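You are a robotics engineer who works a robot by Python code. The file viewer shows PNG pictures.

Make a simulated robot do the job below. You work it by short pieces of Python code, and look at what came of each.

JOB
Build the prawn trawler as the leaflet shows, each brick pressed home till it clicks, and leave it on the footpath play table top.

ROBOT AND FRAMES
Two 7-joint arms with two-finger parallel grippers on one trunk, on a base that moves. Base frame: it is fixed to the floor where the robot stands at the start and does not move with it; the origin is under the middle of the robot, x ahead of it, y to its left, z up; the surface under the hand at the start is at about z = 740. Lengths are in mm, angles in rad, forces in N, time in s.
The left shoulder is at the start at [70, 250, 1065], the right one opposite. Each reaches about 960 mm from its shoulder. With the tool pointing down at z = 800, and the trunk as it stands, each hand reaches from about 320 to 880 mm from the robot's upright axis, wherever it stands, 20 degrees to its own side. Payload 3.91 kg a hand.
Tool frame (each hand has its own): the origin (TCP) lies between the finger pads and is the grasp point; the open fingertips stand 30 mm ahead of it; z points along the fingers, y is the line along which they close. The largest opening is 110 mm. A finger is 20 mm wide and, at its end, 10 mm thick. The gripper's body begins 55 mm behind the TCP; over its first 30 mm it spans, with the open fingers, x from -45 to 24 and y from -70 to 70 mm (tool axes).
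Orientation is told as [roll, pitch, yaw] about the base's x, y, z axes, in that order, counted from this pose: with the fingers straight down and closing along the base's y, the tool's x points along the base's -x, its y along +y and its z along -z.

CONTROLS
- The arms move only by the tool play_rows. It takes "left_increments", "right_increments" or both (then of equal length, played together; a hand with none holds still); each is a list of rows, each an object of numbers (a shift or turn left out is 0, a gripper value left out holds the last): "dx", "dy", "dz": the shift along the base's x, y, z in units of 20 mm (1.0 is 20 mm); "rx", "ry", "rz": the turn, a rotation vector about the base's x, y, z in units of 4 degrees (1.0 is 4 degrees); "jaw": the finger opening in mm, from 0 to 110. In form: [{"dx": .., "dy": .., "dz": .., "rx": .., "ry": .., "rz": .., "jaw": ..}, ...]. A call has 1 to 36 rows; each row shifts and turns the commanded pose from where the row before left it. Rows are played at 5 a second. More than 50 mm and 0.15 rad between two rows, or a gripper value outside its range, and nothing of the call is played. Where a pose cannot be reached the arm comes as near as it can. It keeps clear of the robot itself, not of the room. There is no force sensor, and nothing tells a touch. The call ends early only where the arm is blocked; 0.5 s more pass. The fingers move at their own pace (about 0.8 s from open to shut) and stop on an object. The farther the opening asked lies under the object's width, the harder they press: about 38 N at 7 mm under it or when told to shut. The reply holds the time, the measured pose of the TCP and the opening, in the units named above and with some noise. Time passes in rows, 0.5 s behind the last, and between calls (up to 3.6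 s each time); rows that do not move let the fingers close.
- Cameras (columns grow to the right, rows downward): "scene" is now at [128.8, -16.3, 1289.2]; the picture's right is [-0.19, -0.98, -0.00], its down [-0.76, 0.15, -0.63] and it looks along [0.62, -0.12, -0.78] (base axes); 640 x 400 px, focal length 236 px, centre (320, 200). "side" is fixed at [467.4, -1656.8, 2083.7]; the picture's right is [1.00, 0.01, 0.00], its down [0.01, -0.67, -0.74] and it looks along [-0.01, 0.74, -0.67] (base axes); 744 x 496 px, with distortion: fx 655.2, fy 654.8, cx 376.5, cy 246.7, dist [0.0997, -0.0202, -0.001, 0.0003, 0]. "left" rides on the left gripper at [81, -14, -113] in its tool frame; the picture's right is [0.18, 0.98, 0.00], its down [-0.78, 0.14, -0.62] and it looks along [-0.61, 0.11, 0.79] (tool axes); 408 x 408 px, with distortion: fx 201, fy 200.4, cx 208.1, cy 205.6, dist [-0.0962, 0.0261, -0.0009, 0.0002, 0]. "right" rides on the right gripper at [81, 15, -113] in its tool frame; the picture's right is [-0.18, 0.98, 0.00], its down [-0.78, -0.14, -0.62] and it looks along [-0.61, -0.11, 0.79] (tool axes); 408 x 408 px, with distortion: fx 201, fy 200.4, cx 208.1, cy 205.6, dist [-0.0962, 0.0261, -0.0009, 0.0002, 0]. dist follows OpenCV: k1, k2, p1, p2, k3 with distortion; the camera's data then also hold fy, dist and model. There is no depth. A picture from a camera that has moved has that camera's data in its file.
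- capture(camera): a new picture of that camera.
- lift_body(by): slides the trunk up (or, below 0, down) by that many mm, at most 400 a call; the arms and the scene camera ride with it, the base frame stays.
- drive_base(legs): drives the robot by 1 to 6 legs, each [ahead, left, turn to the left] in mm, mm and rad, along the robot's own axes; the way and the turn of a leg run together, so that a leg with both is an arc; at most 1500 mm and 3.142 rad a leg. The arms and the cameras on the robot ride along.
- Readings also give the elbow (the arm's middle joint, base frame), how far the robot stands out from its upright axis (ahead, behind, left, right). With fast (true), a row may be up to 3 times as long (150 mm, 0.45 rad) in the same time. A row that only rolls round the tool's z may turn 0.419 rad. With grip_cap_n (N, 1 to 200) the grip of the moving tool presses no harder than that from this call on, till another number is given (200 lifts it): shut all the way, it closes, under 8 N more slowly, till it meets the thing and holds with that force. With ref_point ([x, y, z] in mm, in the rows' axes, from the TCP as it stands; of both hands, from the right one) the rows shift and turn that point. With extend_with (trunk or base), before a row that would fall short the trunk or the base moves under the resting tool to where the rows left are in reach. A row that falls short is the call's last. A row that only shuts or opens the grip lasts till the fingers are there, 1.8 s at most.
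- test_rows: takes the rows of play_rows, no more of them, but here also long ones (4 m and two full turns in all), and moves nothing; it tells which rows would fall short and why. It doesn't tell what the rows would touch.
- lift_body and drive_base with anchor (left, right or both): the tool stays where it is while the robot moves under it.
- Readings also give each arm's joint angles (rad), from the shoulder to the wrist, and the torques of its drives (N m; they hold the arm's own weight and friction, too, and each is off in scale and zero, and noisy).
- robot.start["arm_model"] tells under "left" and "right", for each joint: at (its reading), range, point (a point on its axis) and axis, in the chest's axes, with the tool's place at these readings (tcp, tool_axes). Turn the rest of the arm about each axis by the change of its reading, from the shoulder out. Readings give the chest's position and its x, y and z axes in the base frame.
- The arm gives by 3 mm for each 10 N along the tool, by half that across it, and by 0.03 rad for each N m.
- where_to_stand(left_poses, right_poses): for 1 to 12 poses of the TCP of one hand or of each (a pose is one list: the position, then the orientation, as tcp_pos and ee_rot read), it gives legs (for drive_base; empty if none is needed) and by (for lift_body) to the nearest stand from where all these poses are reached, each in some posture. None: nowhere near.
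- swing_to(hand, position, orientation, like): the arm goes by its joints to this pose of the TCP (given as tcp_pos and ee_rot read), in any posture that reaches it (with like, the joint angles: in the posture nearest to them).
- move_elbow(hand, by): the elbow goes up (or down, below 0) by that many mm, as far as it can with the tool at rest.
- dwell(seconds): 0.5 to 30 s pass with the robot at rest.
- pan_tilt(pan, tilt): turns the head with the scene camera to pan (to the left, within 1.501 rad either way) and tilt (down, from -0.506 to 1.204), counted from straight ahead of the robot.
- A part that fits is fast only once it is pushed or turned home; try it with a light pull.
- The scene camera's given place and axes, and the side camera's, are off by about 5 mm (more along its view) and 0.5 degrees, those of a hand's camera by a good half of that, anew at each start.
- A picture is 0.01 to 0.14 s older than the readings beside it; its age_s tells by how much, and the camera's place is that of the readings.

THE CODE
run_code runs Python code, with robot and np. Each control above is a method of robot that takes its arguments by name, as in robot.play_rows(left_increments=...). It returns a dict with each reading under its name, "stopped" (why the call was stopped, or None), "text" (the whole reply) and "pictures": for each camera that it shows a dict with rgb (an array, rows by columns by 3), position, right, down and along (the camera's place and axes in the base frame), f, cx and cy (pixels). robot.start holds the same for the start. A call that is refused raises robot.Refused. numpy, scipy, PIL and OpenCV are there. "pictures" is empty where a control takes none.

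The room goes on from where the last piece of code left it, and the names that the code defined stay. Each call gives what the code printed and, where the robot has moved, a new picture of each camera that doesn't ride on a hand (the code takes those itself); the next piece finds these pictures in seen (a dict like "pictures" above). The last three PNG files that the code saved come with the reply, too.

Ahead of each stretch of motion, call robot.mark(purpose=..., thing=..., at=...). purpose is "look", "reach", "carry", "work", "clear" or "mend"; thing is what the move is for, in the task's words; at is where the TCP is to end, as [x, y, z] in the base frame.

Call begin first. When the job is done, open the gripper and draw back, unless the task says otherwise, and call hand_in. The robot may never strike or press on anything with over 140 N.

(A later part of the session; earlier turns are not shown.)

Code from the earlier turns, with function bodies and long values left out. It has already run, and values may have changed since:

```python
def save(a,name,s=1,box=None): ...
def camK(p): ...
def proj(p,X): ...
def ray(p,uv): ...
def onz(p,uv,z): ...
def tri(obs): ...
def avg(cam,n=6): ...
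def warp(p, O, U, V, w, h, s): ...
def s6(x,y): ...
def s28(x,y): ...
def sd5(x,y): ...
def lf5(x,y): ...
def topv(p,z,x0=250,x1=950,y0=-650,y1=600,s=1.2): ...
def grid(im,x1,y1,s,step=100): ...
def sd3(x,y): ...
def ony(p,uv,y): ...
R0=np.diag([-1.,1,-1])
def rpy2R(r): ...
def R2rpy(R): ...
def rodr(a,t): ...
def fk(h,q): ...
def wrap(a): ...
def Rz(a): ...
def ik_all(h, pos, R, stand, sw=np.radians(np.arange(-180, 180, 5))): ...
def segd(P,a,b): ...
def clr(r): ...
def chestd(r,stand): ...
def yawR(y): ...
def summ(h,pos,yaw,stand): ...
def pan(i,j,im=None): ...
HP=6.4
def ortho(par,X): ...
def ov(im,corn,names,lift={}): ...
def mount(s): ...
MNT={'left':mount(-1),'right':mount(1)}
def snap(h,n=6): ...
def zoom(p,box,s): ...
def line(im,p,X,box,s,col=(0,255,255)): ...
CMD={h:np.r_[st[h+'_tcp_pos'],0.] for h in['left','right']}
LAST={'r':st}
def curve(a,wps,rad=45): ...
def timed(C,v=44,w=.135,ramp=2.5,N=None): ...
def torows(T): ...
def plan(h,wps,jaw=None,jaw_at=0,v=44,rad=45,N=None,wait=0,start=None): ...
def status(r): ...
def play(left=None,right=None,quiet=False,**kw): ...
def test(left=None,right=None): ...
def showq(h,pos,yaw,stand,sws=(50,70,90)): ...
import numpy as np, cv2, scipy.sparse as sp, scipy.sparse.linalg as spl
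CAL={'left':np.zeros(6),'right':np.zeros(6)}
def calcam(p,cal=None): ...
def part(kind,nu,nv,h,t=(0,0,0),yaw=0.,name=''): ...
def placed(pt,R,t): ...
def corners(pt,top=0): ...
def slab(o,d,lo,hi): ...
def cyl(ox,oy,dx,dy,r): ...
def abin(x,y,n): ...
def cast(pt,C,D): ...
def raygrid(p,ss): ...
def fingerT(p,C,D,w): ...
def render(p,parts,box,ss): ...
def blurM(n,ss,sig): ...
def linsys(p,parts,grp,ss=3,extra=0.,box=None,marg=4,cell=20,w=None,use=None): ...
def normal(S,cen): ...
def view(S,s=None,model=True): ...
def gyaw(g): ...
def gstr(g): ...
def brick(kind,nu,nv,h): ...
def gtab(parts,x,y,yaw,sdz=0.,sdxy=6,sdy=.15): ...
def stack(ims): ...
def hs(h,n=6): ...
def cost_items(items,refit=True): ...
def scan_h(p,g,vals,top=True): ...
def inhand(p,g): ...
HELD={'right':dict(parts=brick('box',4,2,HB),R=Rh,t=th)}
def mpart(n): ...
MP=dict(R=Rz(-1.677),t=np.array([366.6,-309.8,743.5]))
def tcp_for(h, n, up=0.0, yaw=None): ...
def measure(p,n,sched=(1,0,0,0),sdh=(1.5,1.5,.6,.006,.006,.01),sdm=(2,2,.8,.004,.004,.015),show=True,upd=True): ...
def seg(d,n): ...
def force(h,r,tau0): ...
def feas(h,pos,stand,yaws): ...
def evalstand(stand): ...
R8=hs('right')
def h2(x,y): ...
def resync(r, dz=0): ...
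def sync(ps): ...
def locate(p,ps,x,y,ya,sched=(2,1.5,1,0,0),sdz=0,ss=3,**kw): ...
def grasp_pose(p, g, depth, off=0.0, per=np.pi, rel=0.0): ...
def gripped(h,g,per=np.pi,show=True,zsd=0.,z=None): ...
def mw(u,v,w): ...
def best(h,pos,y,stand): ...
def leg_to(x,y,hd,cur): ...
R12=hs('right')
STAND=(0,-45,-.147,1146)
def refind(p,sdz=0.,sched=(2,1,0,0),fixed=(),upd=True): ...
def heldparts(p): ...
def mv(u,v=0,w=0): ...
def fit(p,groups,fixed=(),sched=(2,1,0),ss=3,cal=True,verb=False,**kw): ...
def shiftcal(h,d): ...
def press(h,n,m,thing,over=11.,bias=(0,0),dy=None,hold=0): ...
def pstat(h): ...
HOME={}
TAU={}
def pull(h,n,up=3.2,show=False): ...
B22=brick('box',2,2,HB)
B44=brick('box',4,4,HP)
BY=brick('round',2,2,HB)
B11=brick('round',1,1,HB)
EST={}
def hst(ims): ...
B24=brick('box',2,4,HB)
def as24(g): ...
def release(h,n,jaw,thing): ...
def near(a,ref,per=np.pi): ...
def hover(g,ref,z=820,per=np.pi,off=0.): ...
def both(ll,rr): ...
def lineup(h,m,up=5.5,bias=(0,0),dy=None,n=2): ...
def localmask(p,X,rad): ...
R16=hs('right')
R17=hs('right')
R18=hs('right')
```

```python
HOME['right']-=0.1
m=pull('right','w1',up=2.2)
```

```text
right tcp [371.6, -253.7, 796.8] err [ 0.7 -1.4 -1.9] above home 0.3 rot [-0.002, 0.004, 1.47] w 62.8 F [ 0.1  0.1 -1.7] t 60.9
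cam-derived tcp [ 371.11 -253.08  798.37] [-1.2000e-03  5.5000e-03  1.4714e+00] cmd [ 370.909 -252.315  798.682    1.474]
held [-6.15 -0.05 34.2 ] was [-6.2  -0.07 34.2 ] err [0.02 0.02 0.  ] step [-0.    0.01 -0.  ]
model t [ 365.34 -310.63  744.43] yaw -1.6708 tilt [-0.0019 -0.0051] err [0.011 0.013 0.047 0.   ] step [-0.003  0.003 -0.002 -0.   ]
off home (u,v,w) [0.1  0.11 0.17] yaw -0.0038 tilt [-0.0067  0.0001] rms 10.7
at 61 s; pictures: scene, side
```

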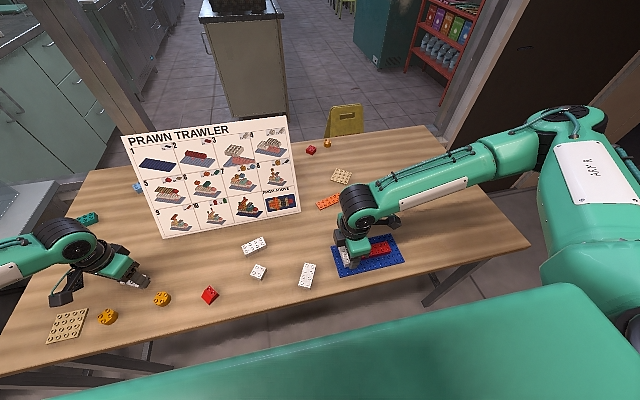

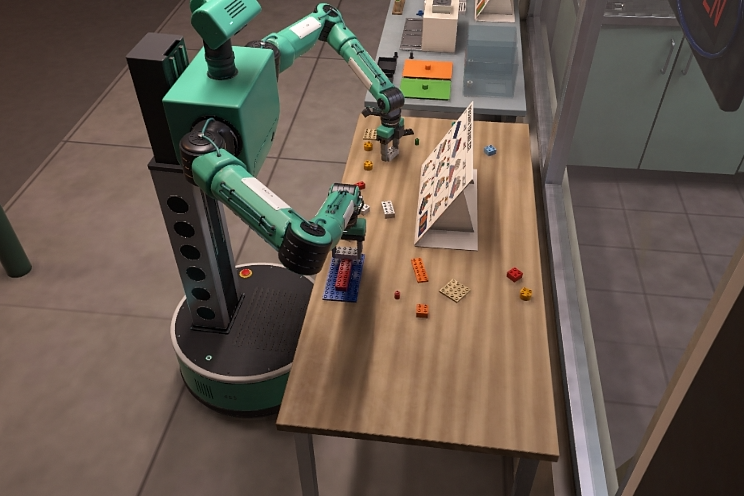

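```python
MP['R']=Rz(-1.6690);MP['t']=np.array([366.1,-310.6,743.3])
for n,a in(('w5',(60,0,45)),('slope',(60,0,70)),('slope hi',(60,0,120))): print(n,best('left',mw(*a),-1.669,STAND))
release('right','w1',86,'white 2x4 brick')
c=CMD['right'];T=hover(EST['whA'],1.2);print(T)
robot.mark(purpose='reach',thing='white 2x4 brick',at=[float(T[0]),float(T[1]),773])
both(None,plan('right',[c+[0,0,42,0],T+[0,0,18,0],T],rad=35))
R19=hs('right')
g,S=locate(R19,B24,*EST['whA']['t'][:2],gyaw(EST['whA']),sdz=3,ss=4,sched=(2,1,0));EST['whA']=g;save(view(S),'b.png')
```

```text
w5 0.024166108003646797
slope 0.040947311938366225
slope hi 0.06068443758081005
[ 357.61543792 -127.69160313  820.            0.99732778]
every row is in reach 0 7
left tcp [502.6, 304.2, 773.0] err [ 2.  -0.8 -1.2] rot [0.0, -0.004, -0.57] w 62.8 q [ 1.38  1.32 -1.87  2.    1.31 -1.15  0.32] elb [ 271.  555. 1115.]
right tcp [359.9, -129.3, 818.2] err [ 2.3 -1.6 -1.8] rot [-0.002, 0.013, 0.996] w 85.7 q [ 1.45  0.38 -1.87  2.17  1.28 -1.37  0.69] elb [ 383. -487. 1092.]
t 63.8 chest [-0.7, -45.2, 1145.8] base [-0.8, -43.0, -0.141] stopped None
cam-derived tcp [ 360.34 -127.54  820.11] [-0.0028  0.0129  0.9971] cmd [ 357.615 -127.692  820.       0.997]
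t [ 360.03 -129.85  737.77] yaw 1.0024 tilt [0. 0.] err [0.043 0.048 0.14  0.001] step [ 0.002  0.009 -0.004 -0.   ] rms 9.2
at 64 s; pictures: scene, side, b.png
```

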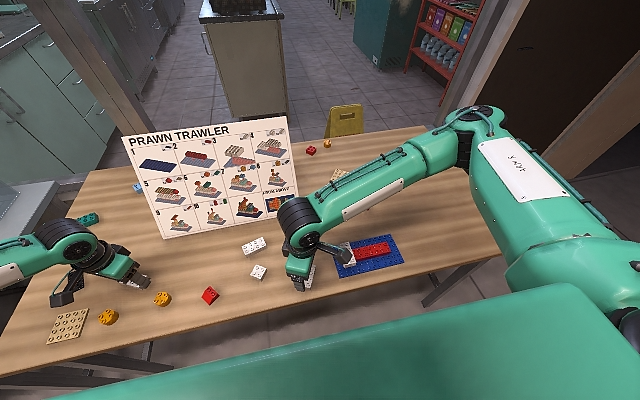

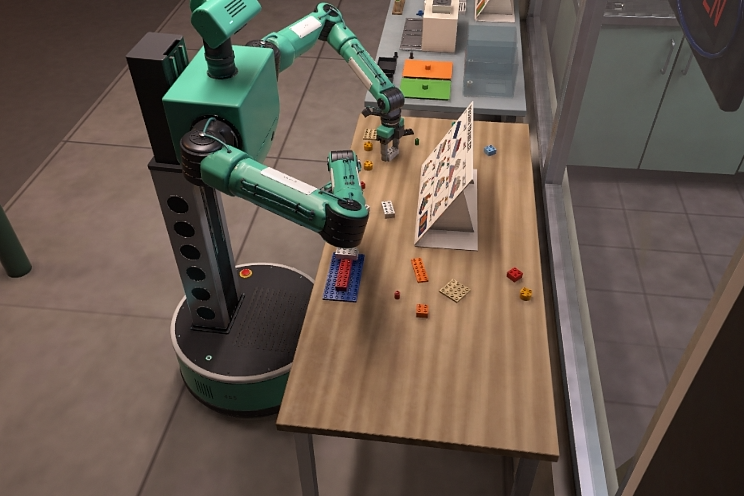

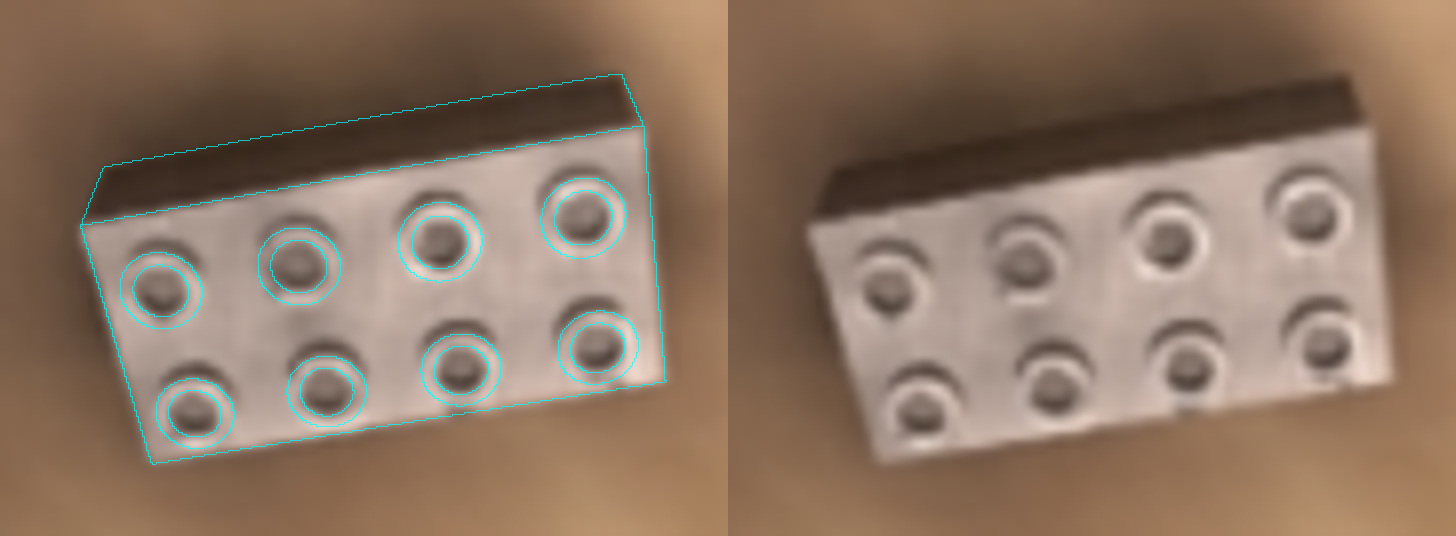

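```python
ZTH={'left':737.8,'right':737.2}
def gripped(h,g,per=np.pi,show=True,free=True):
    p=hs(h);kin=(p['tcp'][2]+p['rd'][0][2])/2-ZTH[h]
    gs,S=fit(p,[dict(g,sd=[3,3,3,0,0,.05])],sched=(2,1,0),ss=4);Rh,th=inhand(p,gs[0])
    print('in hand',th.round(2),'kinematic depth %.2f'%kin,'yaw %.4f'%np.arctan2(*(R0@Rh)[1::-1,0]),gstr(gs[0]),'rms %.1f'%S['rms'])
    HELD[h]=dict(parts=g['parts'],R=Rh,t=th,per=per,pic=p,kin=kin,z_pick=th[2])
    if show: save(view(S),'g.png')
    return p
def setdepth(h,z):
    H=HELD[h];cam=MNT[h][1]+CAL[h][:3];top=H['t']-[0,0,H['parts'][0]['h']];d=top-cam
    H['t']=H['t']+d/d[2]*(z-H['t'][2])
T=grasp_pose(R19,EST['whA'],35.5);print(T)
play(right=plan('right',[T],v=25)+[dict(jaw=0.)],quiet=True);print(LAST['r']['right_width'])
R20=gripped('right',EST['whA'])
assert 61<LAST['r']['right_width']<65
c=CMD['right'];T=tcp_for('right','w2',10,yaw=1.47)+mv(4);print(T)
robot.mark(purpose='carry',thing='white 2x4 brick',at=[float(x) for x in tcp_for('right','w2',0,yaw=1.47)[:3]])
both(None,plan('right',[c+[0,0,72,0],T+mv(0,0,42),T],rad=30))
R21=hs('right')
print('free');m1=measure(R21,'w2',sched=(2,1,0),sdh=(1.5,1.5,2,0,0,.01),sdm=(3,3,1.5,0,0,.015),upd=False)
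```

```text
[ 357.30297132 -130.00218474  773.1647102     1.00269069]
62.7
cam-derived tcp [ 357.51 -129.51  772.04] [0.0043 0.0062 0.9998] cmd [ 357.303 -130.002  773.165    1.003]
in hand [-2.65 -0.09 35.2 ] kinematic depth 35.52 yaw -0.0054 t [ 358.77 -127.43  736.83] yaw 0.9944 tilt [0. 0.] err [0.072 0.091 0.17  0.001] step [-0.     0.019  0.005  0.   ] rms 11.2
[ 368.51243393 -285.36256169  807.69904207    1.4779516 ]
every row is in reach 0 9
left tcp [502.5, 303.9, 773.0] err [ 1.9 -1.1 -1.2] rot [0.0, -0.004, -0.57] w 62.8 q [ 1.38  1.32 -1.88  2.    1.31 -1.14  0.32] elb [ 277.  554. 1120.]
right tcp [368.5, -288.8, 805.6] err [-0.  -3.4 -2.1] rot [0.004, 0.004, 1.476] w 62.7 q [ 1.53  0.81 -2.01  2.24  1.24 -1.23 -0.13] elb [ 275. -620. 1125.]
t 68.4 chest [-0.3, -44.6, 1147.0] base [-0.8, -42.9, -0.141] stopped None
cam-derived tcp [ 368.6  -287.    805.19] [0.0033 0.0045 1.4767] cmd [ 368.512 -285.363  807.699    1.478]
free
held [-2.71 -0.13 35.39] was [-2.65 -0.09 35.2 ] err [0.03 0.09 0.14] step [ 0.    0.01 -0.01]
model t [ 364.63 -310.02  742.47] yaw -1.6706 tilt [0. 0.] err [0.011 0.013 0.027 0.   ] step [ 0.001  0.001  0.002 -0.   ]
off home (u,v,w) [6.15 1.66 8.12] yaw -0.0018 tilt [ 0.0017 -0.001 ] rms 11.3
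at 68 s; pictures: scene, side, g.png, m.png
```

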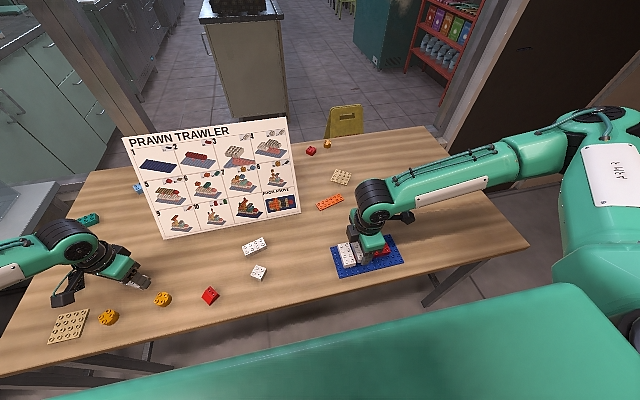

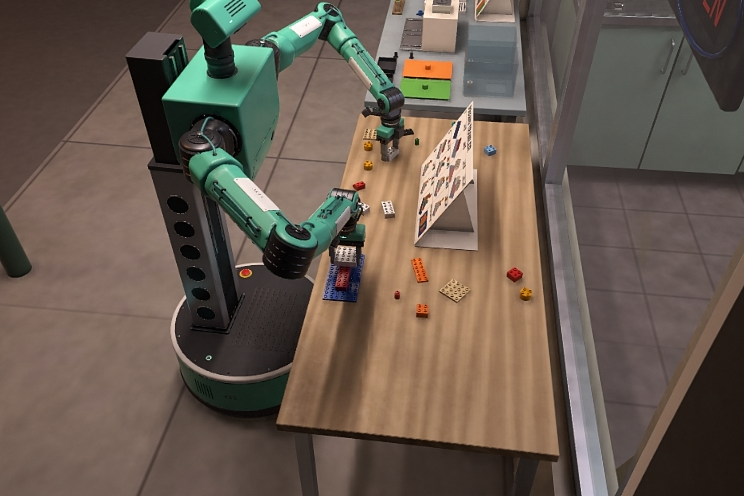

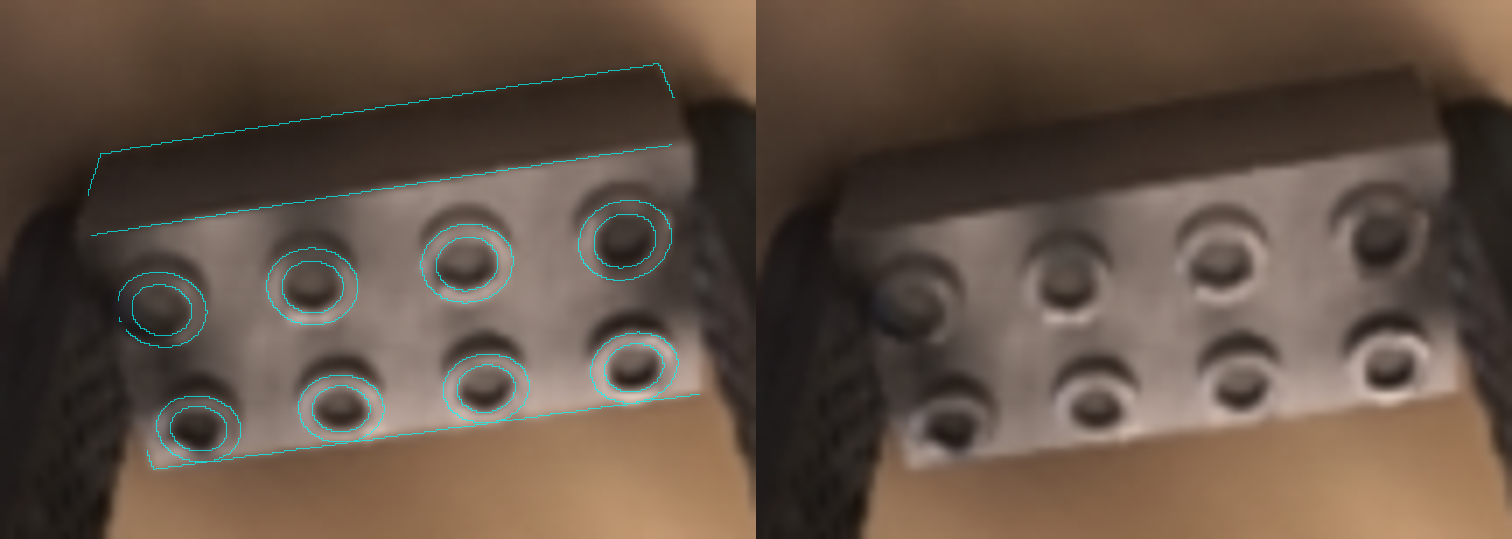

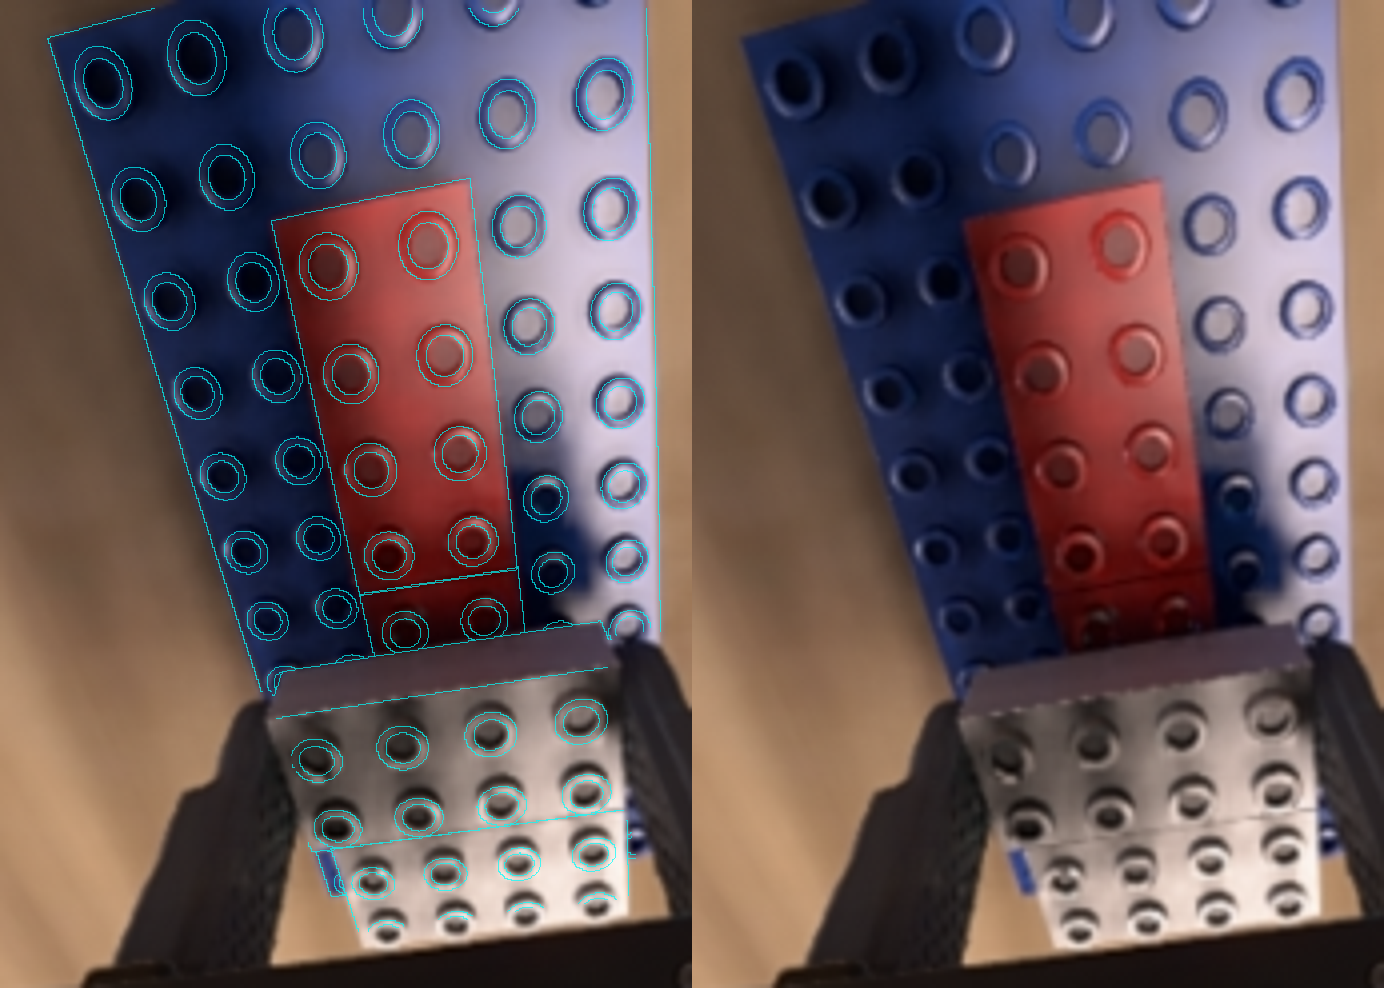

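```python
HELD['right']['t']=inhand(R21,m1['gh'])[1];MP['t'][:2]=[365.3,-310.3]
YB={'right':-.0045,'left':.0015}
def chk(h,n,sched=(1,0),show=False,local=None):
    p=hs(h);q=p if local is None else localmask(p,mw(*(mpart(n)['t']+[0,0,5])),local)
    m=measure(q,n,sched=sched,sdh=(1.,1.,0,0,0,.005),sdm=(3,3,1.5,0,0,.015),upd=False,show=show);m['p']=p
    MP['t'][:2]=(MP['t'][:2]+m['gm']['t'][:2])/2;MP['R']=Rz((gyaw(MP)+gyaw(m['gm']))/2)
    return m
play(right=lineup('right',m1,up=5.5,bias=(-.4,.1),dy=m1['dy']-YB['right'],n=3),quiet=True)
m=chk('right','w2',sched=(2,1,0))
```

```text
cam-derived tcp [ 368.84 -278.67  803.92] [1.2000e-03 2.0000e-03 1.4757e+00] cmd [ 367.602 -278.694  805.082    1.475]
held [-2.73 -0.15 35.39] was [-2.71 -0.13 35.39] err [0.02 0.02 0.  ] step [-0.01  0.01 -0.  ]
model t [ 365.79 -308.46  743.15] yaw -1.6692 tilt [-0. -0.] err [0.011 0.013 0.027 0.   ] step [ 0.001  0.011  0.008 -0.   ]
off home (u,v,w) [-0.61  0.2   6.17] yaw -0.0028 tilt [ 0.0041 -0.0031] rms 11.0
at 69 s; pictures: scene, side
```

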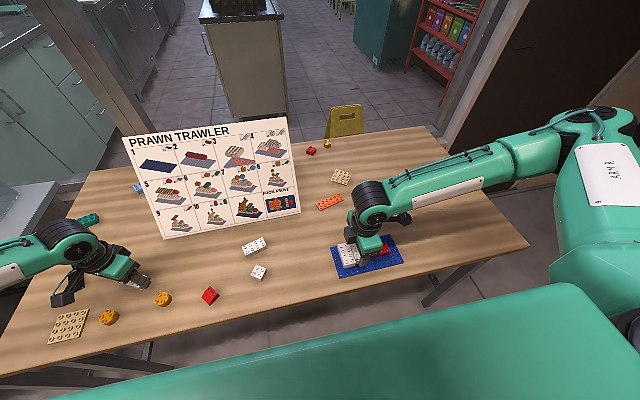

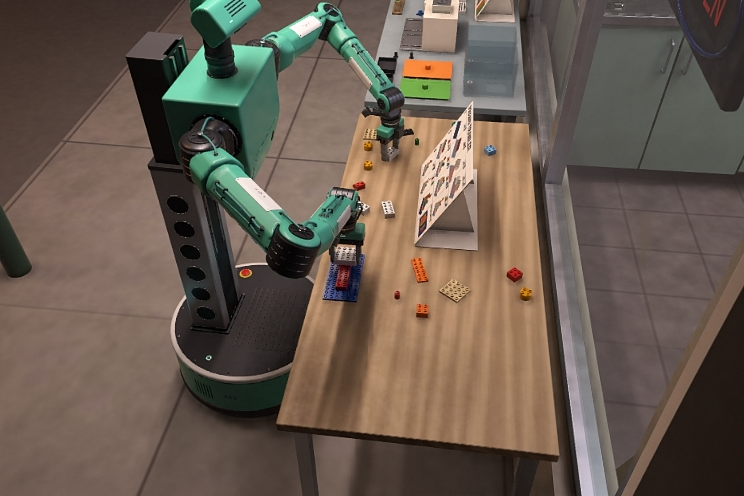

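```python
press('right','w2',m,'white 2x4 brick',over=9,bias=(-.45,.15),dy=0)
m=chk('right','w2',sched=(2,1,0))
```

```text
right tcp [368.4, -281.0, 798.1] err [ 0.9 -2.2  8.2] above home -0.8 rot [-0.001, 0.006, 1.475] w 62.7 F [-0.1 -0.6 25.1] t 71.0
cam-derived tcp [ 367.22 -279.9   798.59] [-7.0000e-04  4.0000e-03  1.4758e+00] cmd [ 367.534 -278.846  789.909    1.475]
held [-2.71 -0.14 35.39] was [-2.71 -0.13 35.39] err [0.02 0.02 0.  ] step [-0.    0.01  0.  ]
model t [ 364.38 -309.56  744.38] yaw -1.6676 tilt [-0.  0.] err [0.011 0.012 0.025 0.   ] step [-0.002  0.001 -0.004 -0.   ]
off home (u,v,w) [-0.37  0.12 -0.39] yaw -0.0057 tilt [ 0.0022 -0.005 ] rms 11.5
at 71 s; pictures: scene, side
```

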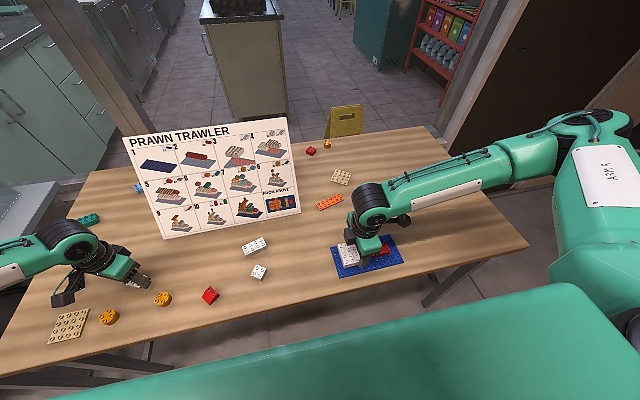

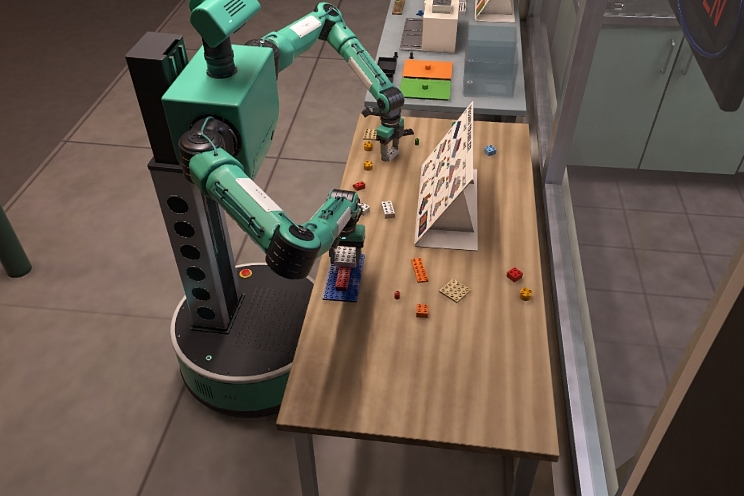

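```python
m=pull('right','w2',up=3)
c=CMD['left']
rr=plan('right',[CMD['right']+[0,0,70,0],(675,-365,820,.9)])
ll=plan('left',[c+[0,0,90,0],np.r_[mw(60,0,110),-1.669],np.r_[mw(60,0,45),-1.669]],wait=4)
print(test(left=ll,right=rr))
ims=[]
R12['w']=62.8
for k,p,ps,x,y,ya in [('tanR',R12,B44,678,-365,.8),('or',R12,B22,583,-447,0),('rl',R12,B11,517,-390,0),('yF',R12,BY,872,-385,.3),('boom',R8,brick('box',6,2,HP),582,-282,-1.39)]:
    print(k,end=' ');g,S=locate(p,ps,x,y,ya,sched=(3,2,1,0));EST[k]=g;ims.append(view(S,5))
save(hst([stack(ims[:3]),stack(ims[3:])]),'a.png')
```

```text
right tcp [368.7, -279.9, 800.6] err [ 1.2 -1.1 -1.3] above home 1.7 rot [0.001, 0.004, 1.475] w 62.7 F [ 0.7  1.8 -2.5] t 71.9
cam-derived tcp [ 367.66 -278.85  801.32] [0.002  0.0019 1.4756] cmd [ 367.534 -278.846  801.909    1.475]
held [-2.71 -0.14 35.39] was [-2.71 -0.13 35.39] err [0.02 0.02 0.  ] step [-0.    0.02  0.  ]
model t [ 364.7  -308.38  747.04] yaw -1.6682 tilt [ 0.0005 -0.002 ] err [0.013 0.012 0.026 0.   ] step [ 0.     0.001 -0.007 -0.   ]
off home (u,v,w) [-0.36  0.12 -0.38] yaw -0.0054 tilt [ 0.0023 -0.003 ] rms 11.2
every row is in reach
tanR t [ 679.01 -363.98  737.2 ] yaw 0.8384 tilt [0. 0.] err [0.191 0.203 0.    0.006] step [ 0.01  0.    0.   -0.  ] rms 8.6
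or t [ 583.47 -448.35  737.2 ] yaw -0.0735 tilt [0. 0.] err [0.264 0.231 0.    0.017] step [-0.013  0.017 -0.    -0.   ] rms 10.7
rl t [ 517.17 -389.94  737.2 ] yaw 0.3654 tilt [-0. -0.] err [0.341 0.272 0.    0.112] step [ 0.001  0.024 -0.    -0.023] rms 6.9
yF t [ 873.35 -382.46  737.2 ] yaw 2.6187 tilt [-0. -0.] err [0.21  0.241 0.    0.024] step [-0.012 -0.022 -0.     0.   ] rms 9.2
boom t [ 583.82 -284.38  737.2 ] yaw -1.3900 tilt [0. 0.] err [0.079 0.091 0.    0.002] step [ 0.021  0.011  0.    -0.   ] rms 9.6
at 72 s; pictures: scene, side, a.png
```

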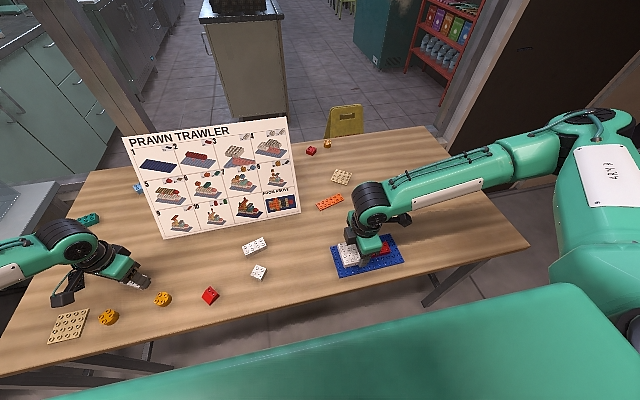

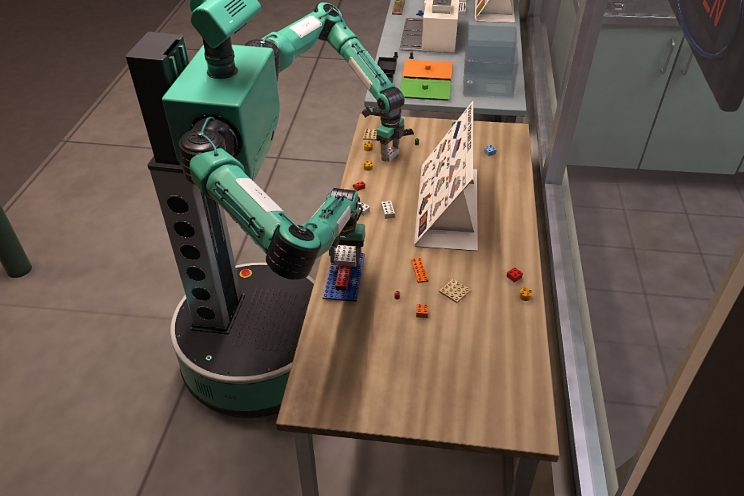

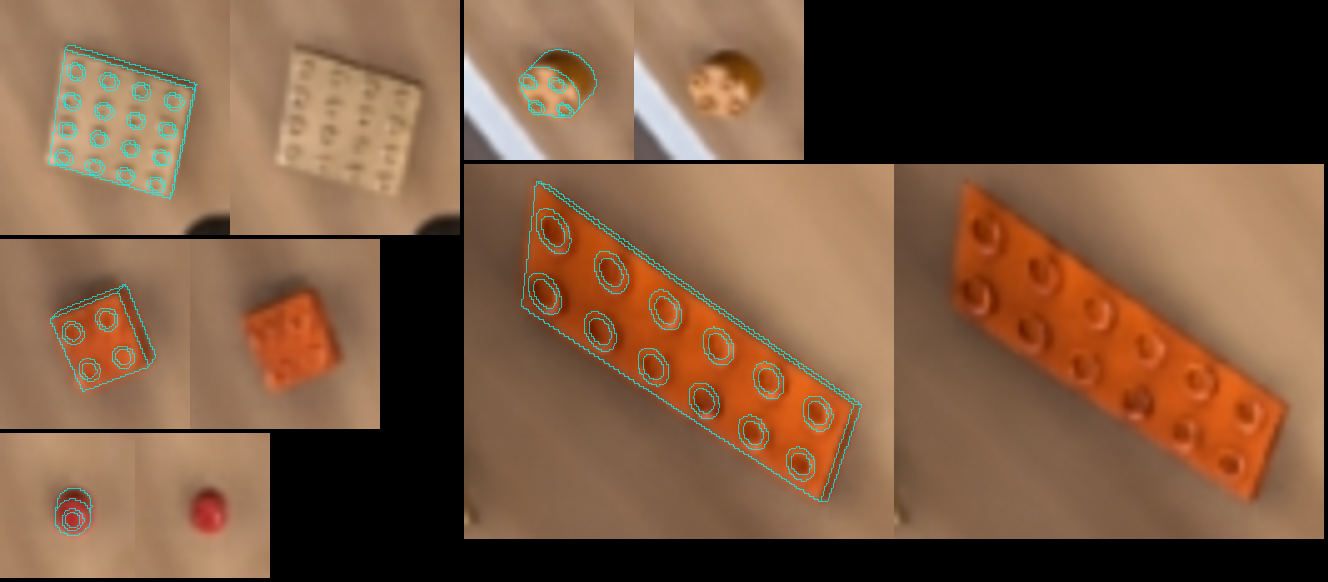

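```python
release('right','w2',86,'white 2x4 brick')
setdepth('left',34.3)
c=CMD['right'];TR_=hover(EST['tanR'],1.,z=812,per=np.pi/2)
rr=plan('right',[c+[0,0,70,0],TR_+[-30,0,35,0],TR_],rad=50)
c=CMD['left'];T=tcp_for('left','w3',10,yaw=-1.6)+mv(4);print(T,TR_)
ll=plan('left',[c+[0,0,95,0],T+mv(0,0,62),T],rad=45)
robot.mark(purpose='carry',thing='white 2x4 brick',at=[float(x) for x in tcp_for('left','w3',0,yaw=-1.6)[:3]])
both(ll,rr)
L10=hs('left');R22=hs('right')
def first(p,n,local=None):
    H=HELD[p['h']];m=measure(p,n,sched=(3,2,1,0),sdh=(1.5,1.5,2,0,0,.01),sdm=(3,3,1.5,0,0,.015),upd=False)
    H['z_hov']=inhand(p,m['gh'])[1][2];print('depths: kin %.2f pick %.2f hover %.2f'%(H.get('kin',0),H.get('z_pick',0),H['z_hov']))
    return m
m1=first(L10,'w3')
g,S=locate(R22,B44,*EST['tanR']['t'][:2],gyaw(EST['tanR']),sdz=3,ss=4,sched=(2,1,0));EST['tanR']=g;save(view(S),'b.png')
```

```text
[ 364.40860264 -311.52066326  806.8          -1.66810761] [ 679.01006209 -363.9784032   812.            0.83837347]
every row is in reach 20 12
left tcp [365.6, -310.8, 806.7] err [ 1.2  0.7 -0.1] rot [0.001, 0.002, -1.667] w 62.8 q [ 1.37 -0.2  -1.78  1.53  1.38 -1.39  0.25] elb [ 463.   37. 1067.]
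right tcp [681.4, -364.3, 810.9] err [ 2.4 -0.3 -1.1] rot [-0.001, 0.003, 0.839] w 85.8 q [ 1.49  0.48 -1.83  1.15  1.62 -1.27 -0.31] elb [ 359. -524. 1108.]
t 78.1 chest [1.2, -46.9, 1147.7] base [-0.8, -42.9, -0.141] stopped None
cam-derived tcp [ 364.64 -311.44  806.62] [ 9.0000e-04 -1.0000e-04 -1.6651e+00] cmd [ 364.409 -311.521  806.8     -1.668]
cam-derived tcp [ 680.96 -364.08  810.51] [-0.0032  0.0055  0.8427] cmd [ 679.01  -363.978  812.       0.838]
held [-0.4  -0.04 33.67] was [-8.50e-01 -1.00e-02  3.43e+01] err [0.04 0.13 0.21] step [-0.   -0.02 -0.02]
model t [ 364.26 -309.52  745.1 ] yaw -1.6701 tilt [ 0. -0.] err [0.018 0.009 0.033 0.   ] step [ 0.    -0.    -0.001  0.   ]
off home (u,v,w) [2.27 0.56 8.65] yaw 0.0045 tilt [0.005  0.0002] rms 13.3
depths: kin 0.00 pick 0.00 hover 33.67
t [ 680.62 -364.96  736.57] yaw 0.8390 tilt [-0. -0.] err [0.035 0.033 0.106 0.001] step [ 0.002  0.013 -0.011  0.   ] rms 9.2
at 78 s; pictures: scene, side, m.png, b.png
```

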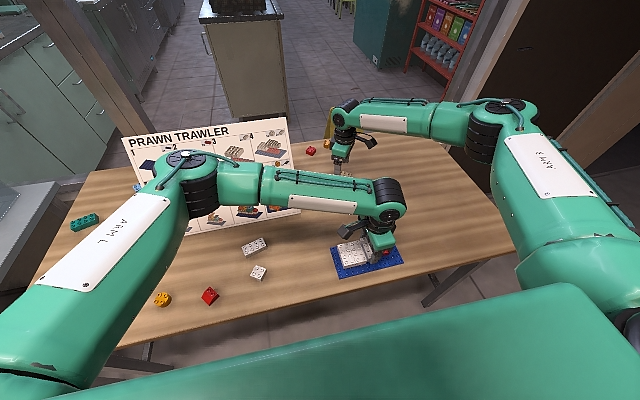

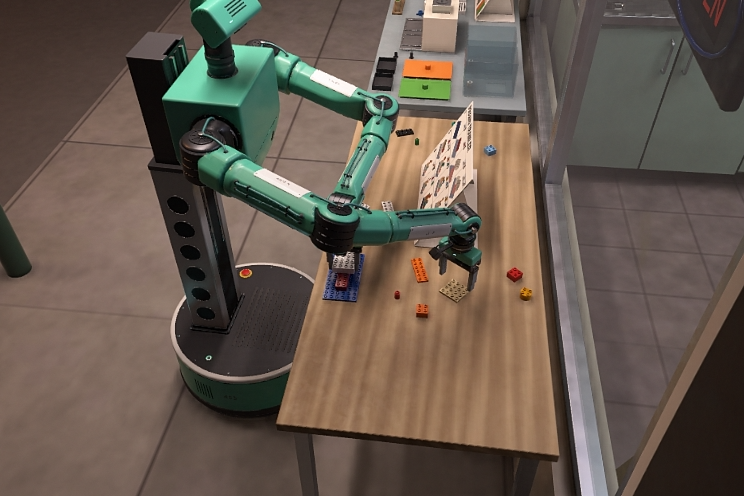

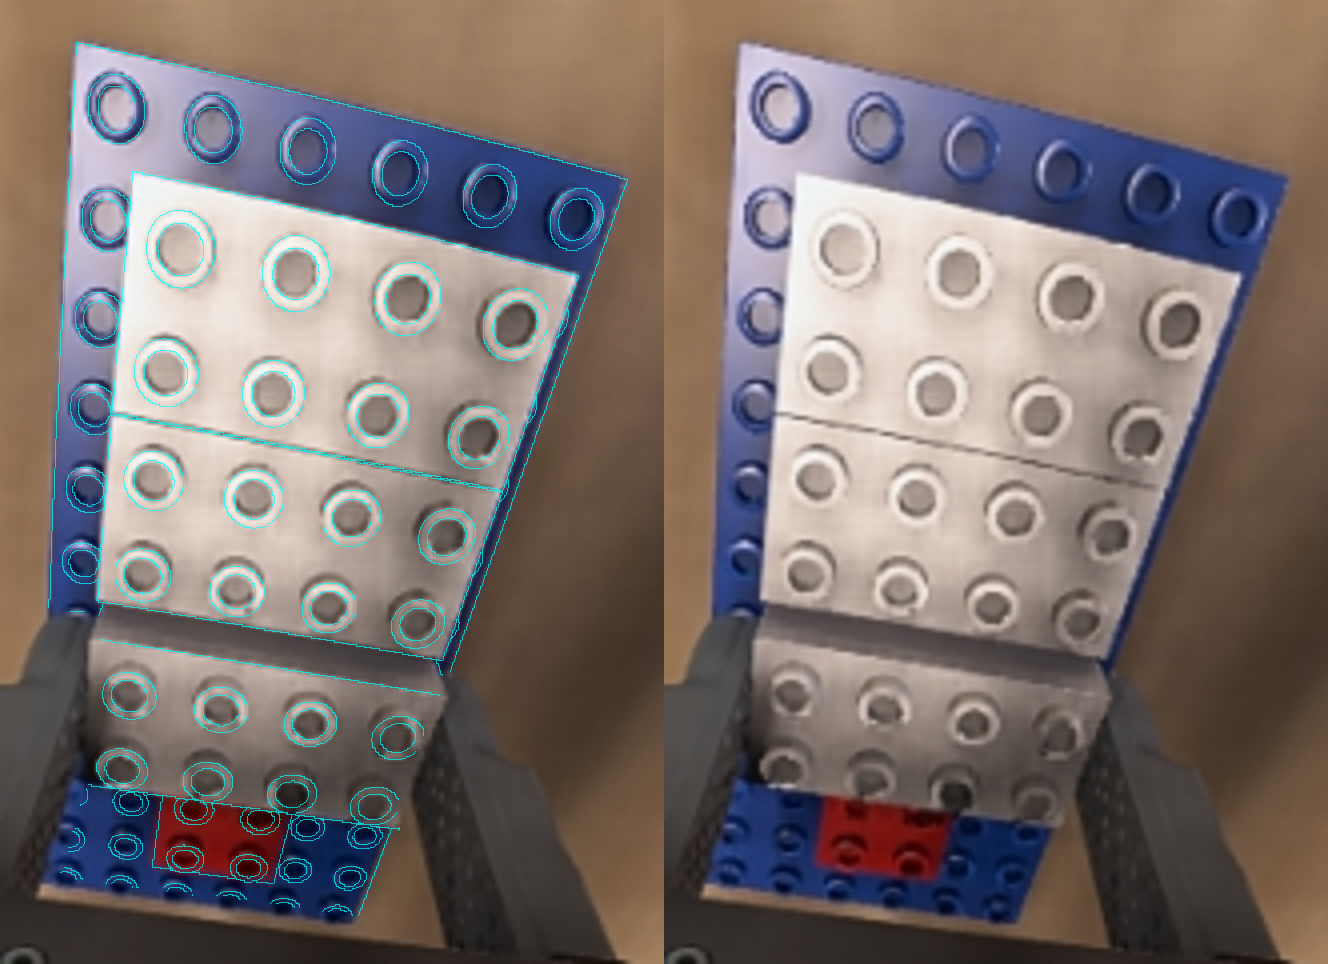

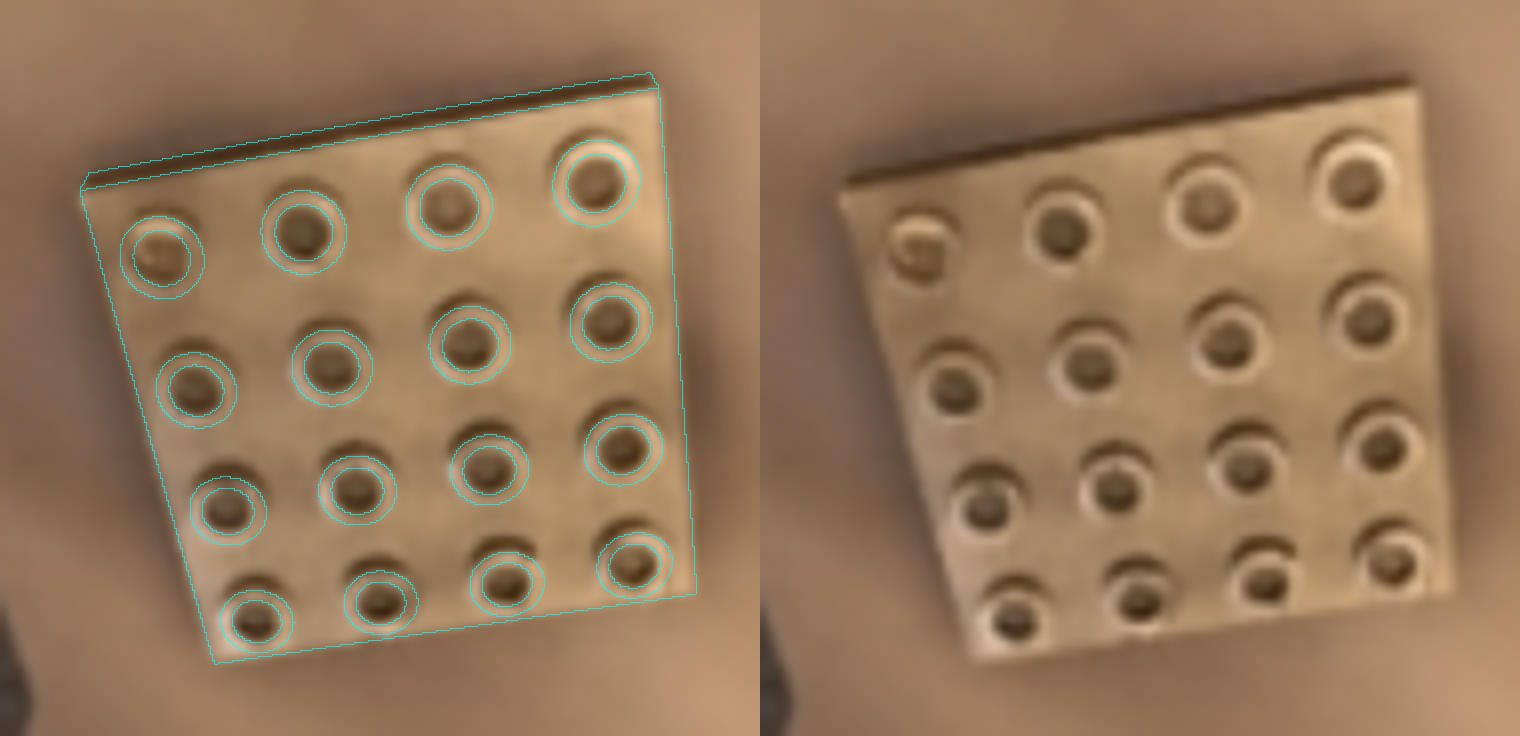

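```python
HELD['left']['t']=inhand(L10,m1['gh'])[1]
T=grasp_pose(R22,EST['tanR'],31.3,per=np.pi/2);print(T)
TAU['right']=np.array(LAST['r']['right_joint torques']);HOME['right']=T[2]
play(left=lineup('left',m1,up=5.5,bias=(-.4,.1),dy=m1['dy']-YB['left'],n=2),right=plan('right',[T],v=18)+[dict(dx=0.),dict(jaw=0.)],quiet=True);pstat('right')
R23=gripped('right',EST['tanR'],per=np.pi/2)
m=chk('left','w3',sched=(2,1,0))
```

```text
[ 678.668895   -364.86192239  769.36047545    0.83467401]
right tcp [678.0, -366.2, 770.3] err [-0.7 -1.3  0.9] above home 0.9 rot [0.0, 0.002, 0.827] w 62.7 F [-0.3 -0.9  2.8] t 80.3
cam-derived tcp [ 679.64 -364.64  769.43] [-0.      0.0022  0.8307] cmd [ 678.669 -364.862  769.36     0.835]
in hand [-2.330e+00  3.000e-02  3.303e+01] kinematic depth 32.66 yaw 0.0042 t [ 681.14 -362.95  736.39] yaw 0.8349 tilt [-0.  0.] err [0.034 0.03  0.074 0.001] step [ 0.013 -0.     0.002  0.   ] rms 11.9
cam-derived tcp [ 362.99 -307.88  803.22] [-1.5000e-03  7.0000e-04 -1.6746e+00] cmd [ 364.213 -308.815  803.648   -1.671]
held [-4.200e-01  1.000e-02  3.367e+01] was [-0.4  -0.04 33.67] err [0.04 0.02 0.  ] step [ 0.02 -0.   -0.  ]
model t [ 363.36 -308.55  744.88] yaw -1.6732 tilt [ 0. -0.] err [0.019 0.011 0.035 0.   ] step [-0.009 -0.008 -0.006 -0.   ]
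off home (u,v,w) [-0.23 -0.47  5.48] yaw -0.0013 tilt [0.0058 0.0027] rms 13.7
at 80 s; pictures: scene, side, g.png
```

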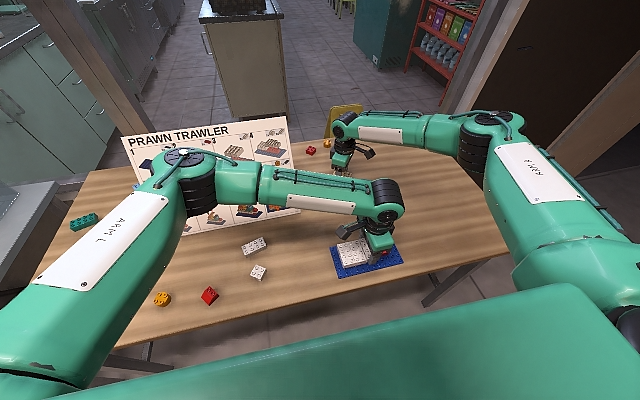

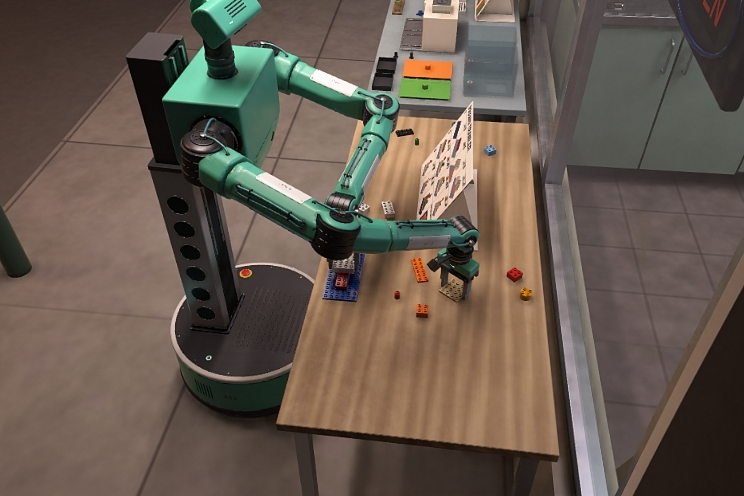

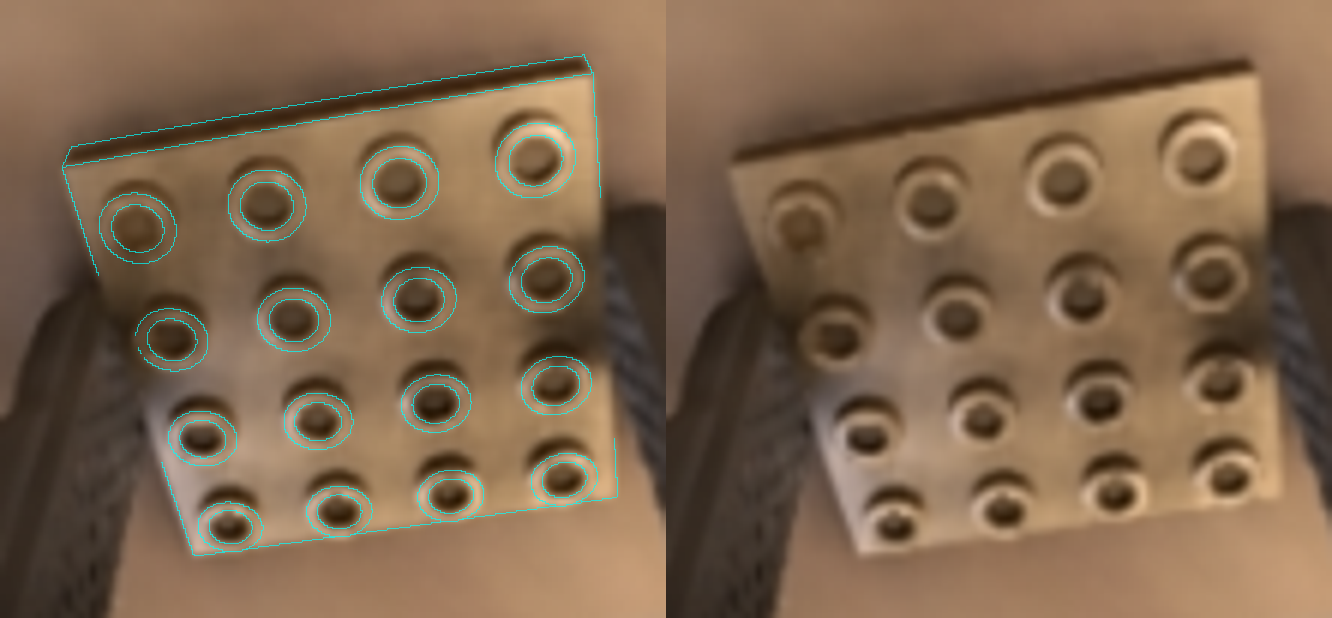

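```python
press('left','w3',m,'white 2x4 brick',over=9,bias=(-.2,.1),dy=0)
m=chk('left','w3',sched=(2,1,0))
```

```text
left tcp [365.1, -309.5, 802.0] err [ 0.3 -0.6 12.8] above home 3.8 rot [0.0, 0.011, -1.67] w 62.8 F [-2.2  8.5 36.2] t 82.2
cam-derived tcp [ 363.39 -309.75  802.5 ] [ 2.0000e-04  1.0000e-02 -1.6735e+00] cmd [ 364.778 -308.9    789.173   -1.671]
held [-4.500e-01 -2.000e-02  3.367e+01] was [-0.4  -0.04 33.67] err [0.04 0.02 0.  ] step [ 0.01 -0.   -0.  ]
model t [ 363.39 -309.38  745.29] yaw -1.6726 tilt [ 0. -0.] err [0.017 0.009 0.031 0.   ] step [-0.     0.     0.001  0.   ]
off home (u,v,w) [0.48 0.02 4.34] yaw -0.0005 tilt [0.0152 0.0009] rms 13.6
at 82 s; pictures: scene, side
```

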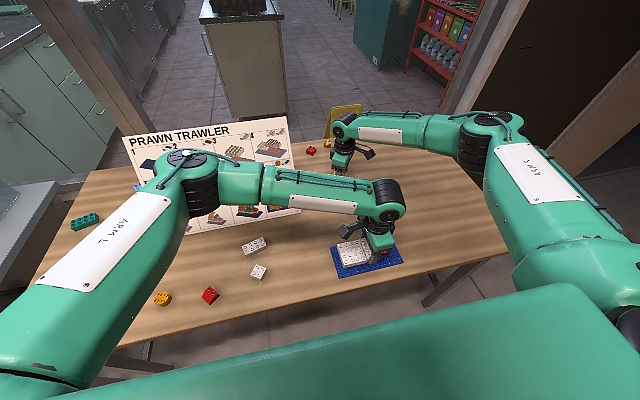

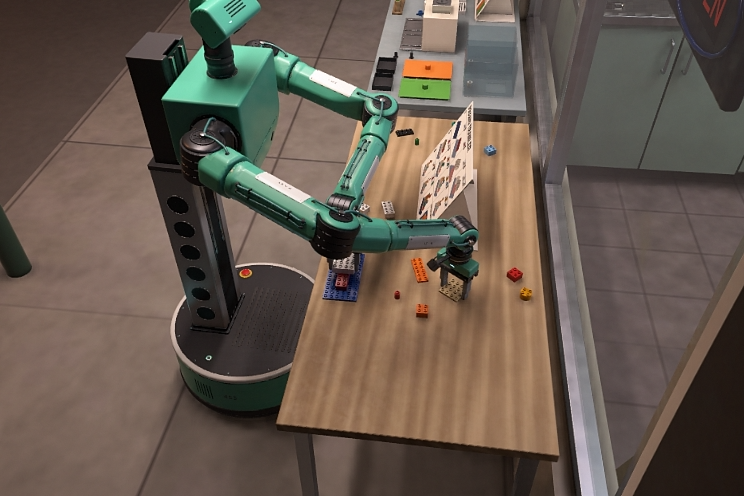

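```python
robot.mark(purpose='mend',thing='white 2x4 brick',at=[364,-308,798])
z=HOME['left']
play(left=seg([0,0,z+3.3-CMD['left'][2],0],2)+seg(mv(-1.1,0,-.3),2)+seg(mv(0,0,-2),1),quiet=True);pstat('left')
m=chk('left','w3',sched=(2,1,0))
```

```text
left tcp [365.7, -307.8, 800.9] err [0.8 0.  1.7] above home 2.7 rot [-0.001, -0.002, -1.673] w 62.8 F [-1.4 -0.7  5.7] t 83.4
cam-derived tcp [ 364.57 -307.25  801.68] [-1.2000e-03  1.0000e-04 -1.6741e+00] cmd [ 364.889 -307.806  799.173   -1.671]
held [-5.200e-01  1.000e-02  3.367e+01] was [-0.4  -0.04 33.67] err [0.04 0.02 0.  ] step [-0.01 -0.01 -0.  ]
model t [ 364.37 -308.09  745.31] yaw -1.6763 tilt [ 0. -0.] err [0.018 0.011 0.033 0.   ] step [-0.007 -0.011 -0.014 -0.   ]
off home (u,v,w) [-0.34  0.08  3.5 ] yaw 0.0034 tilt [0.0052 0.0023] rms 13.3
at 83 s; pictures: scene, side
```

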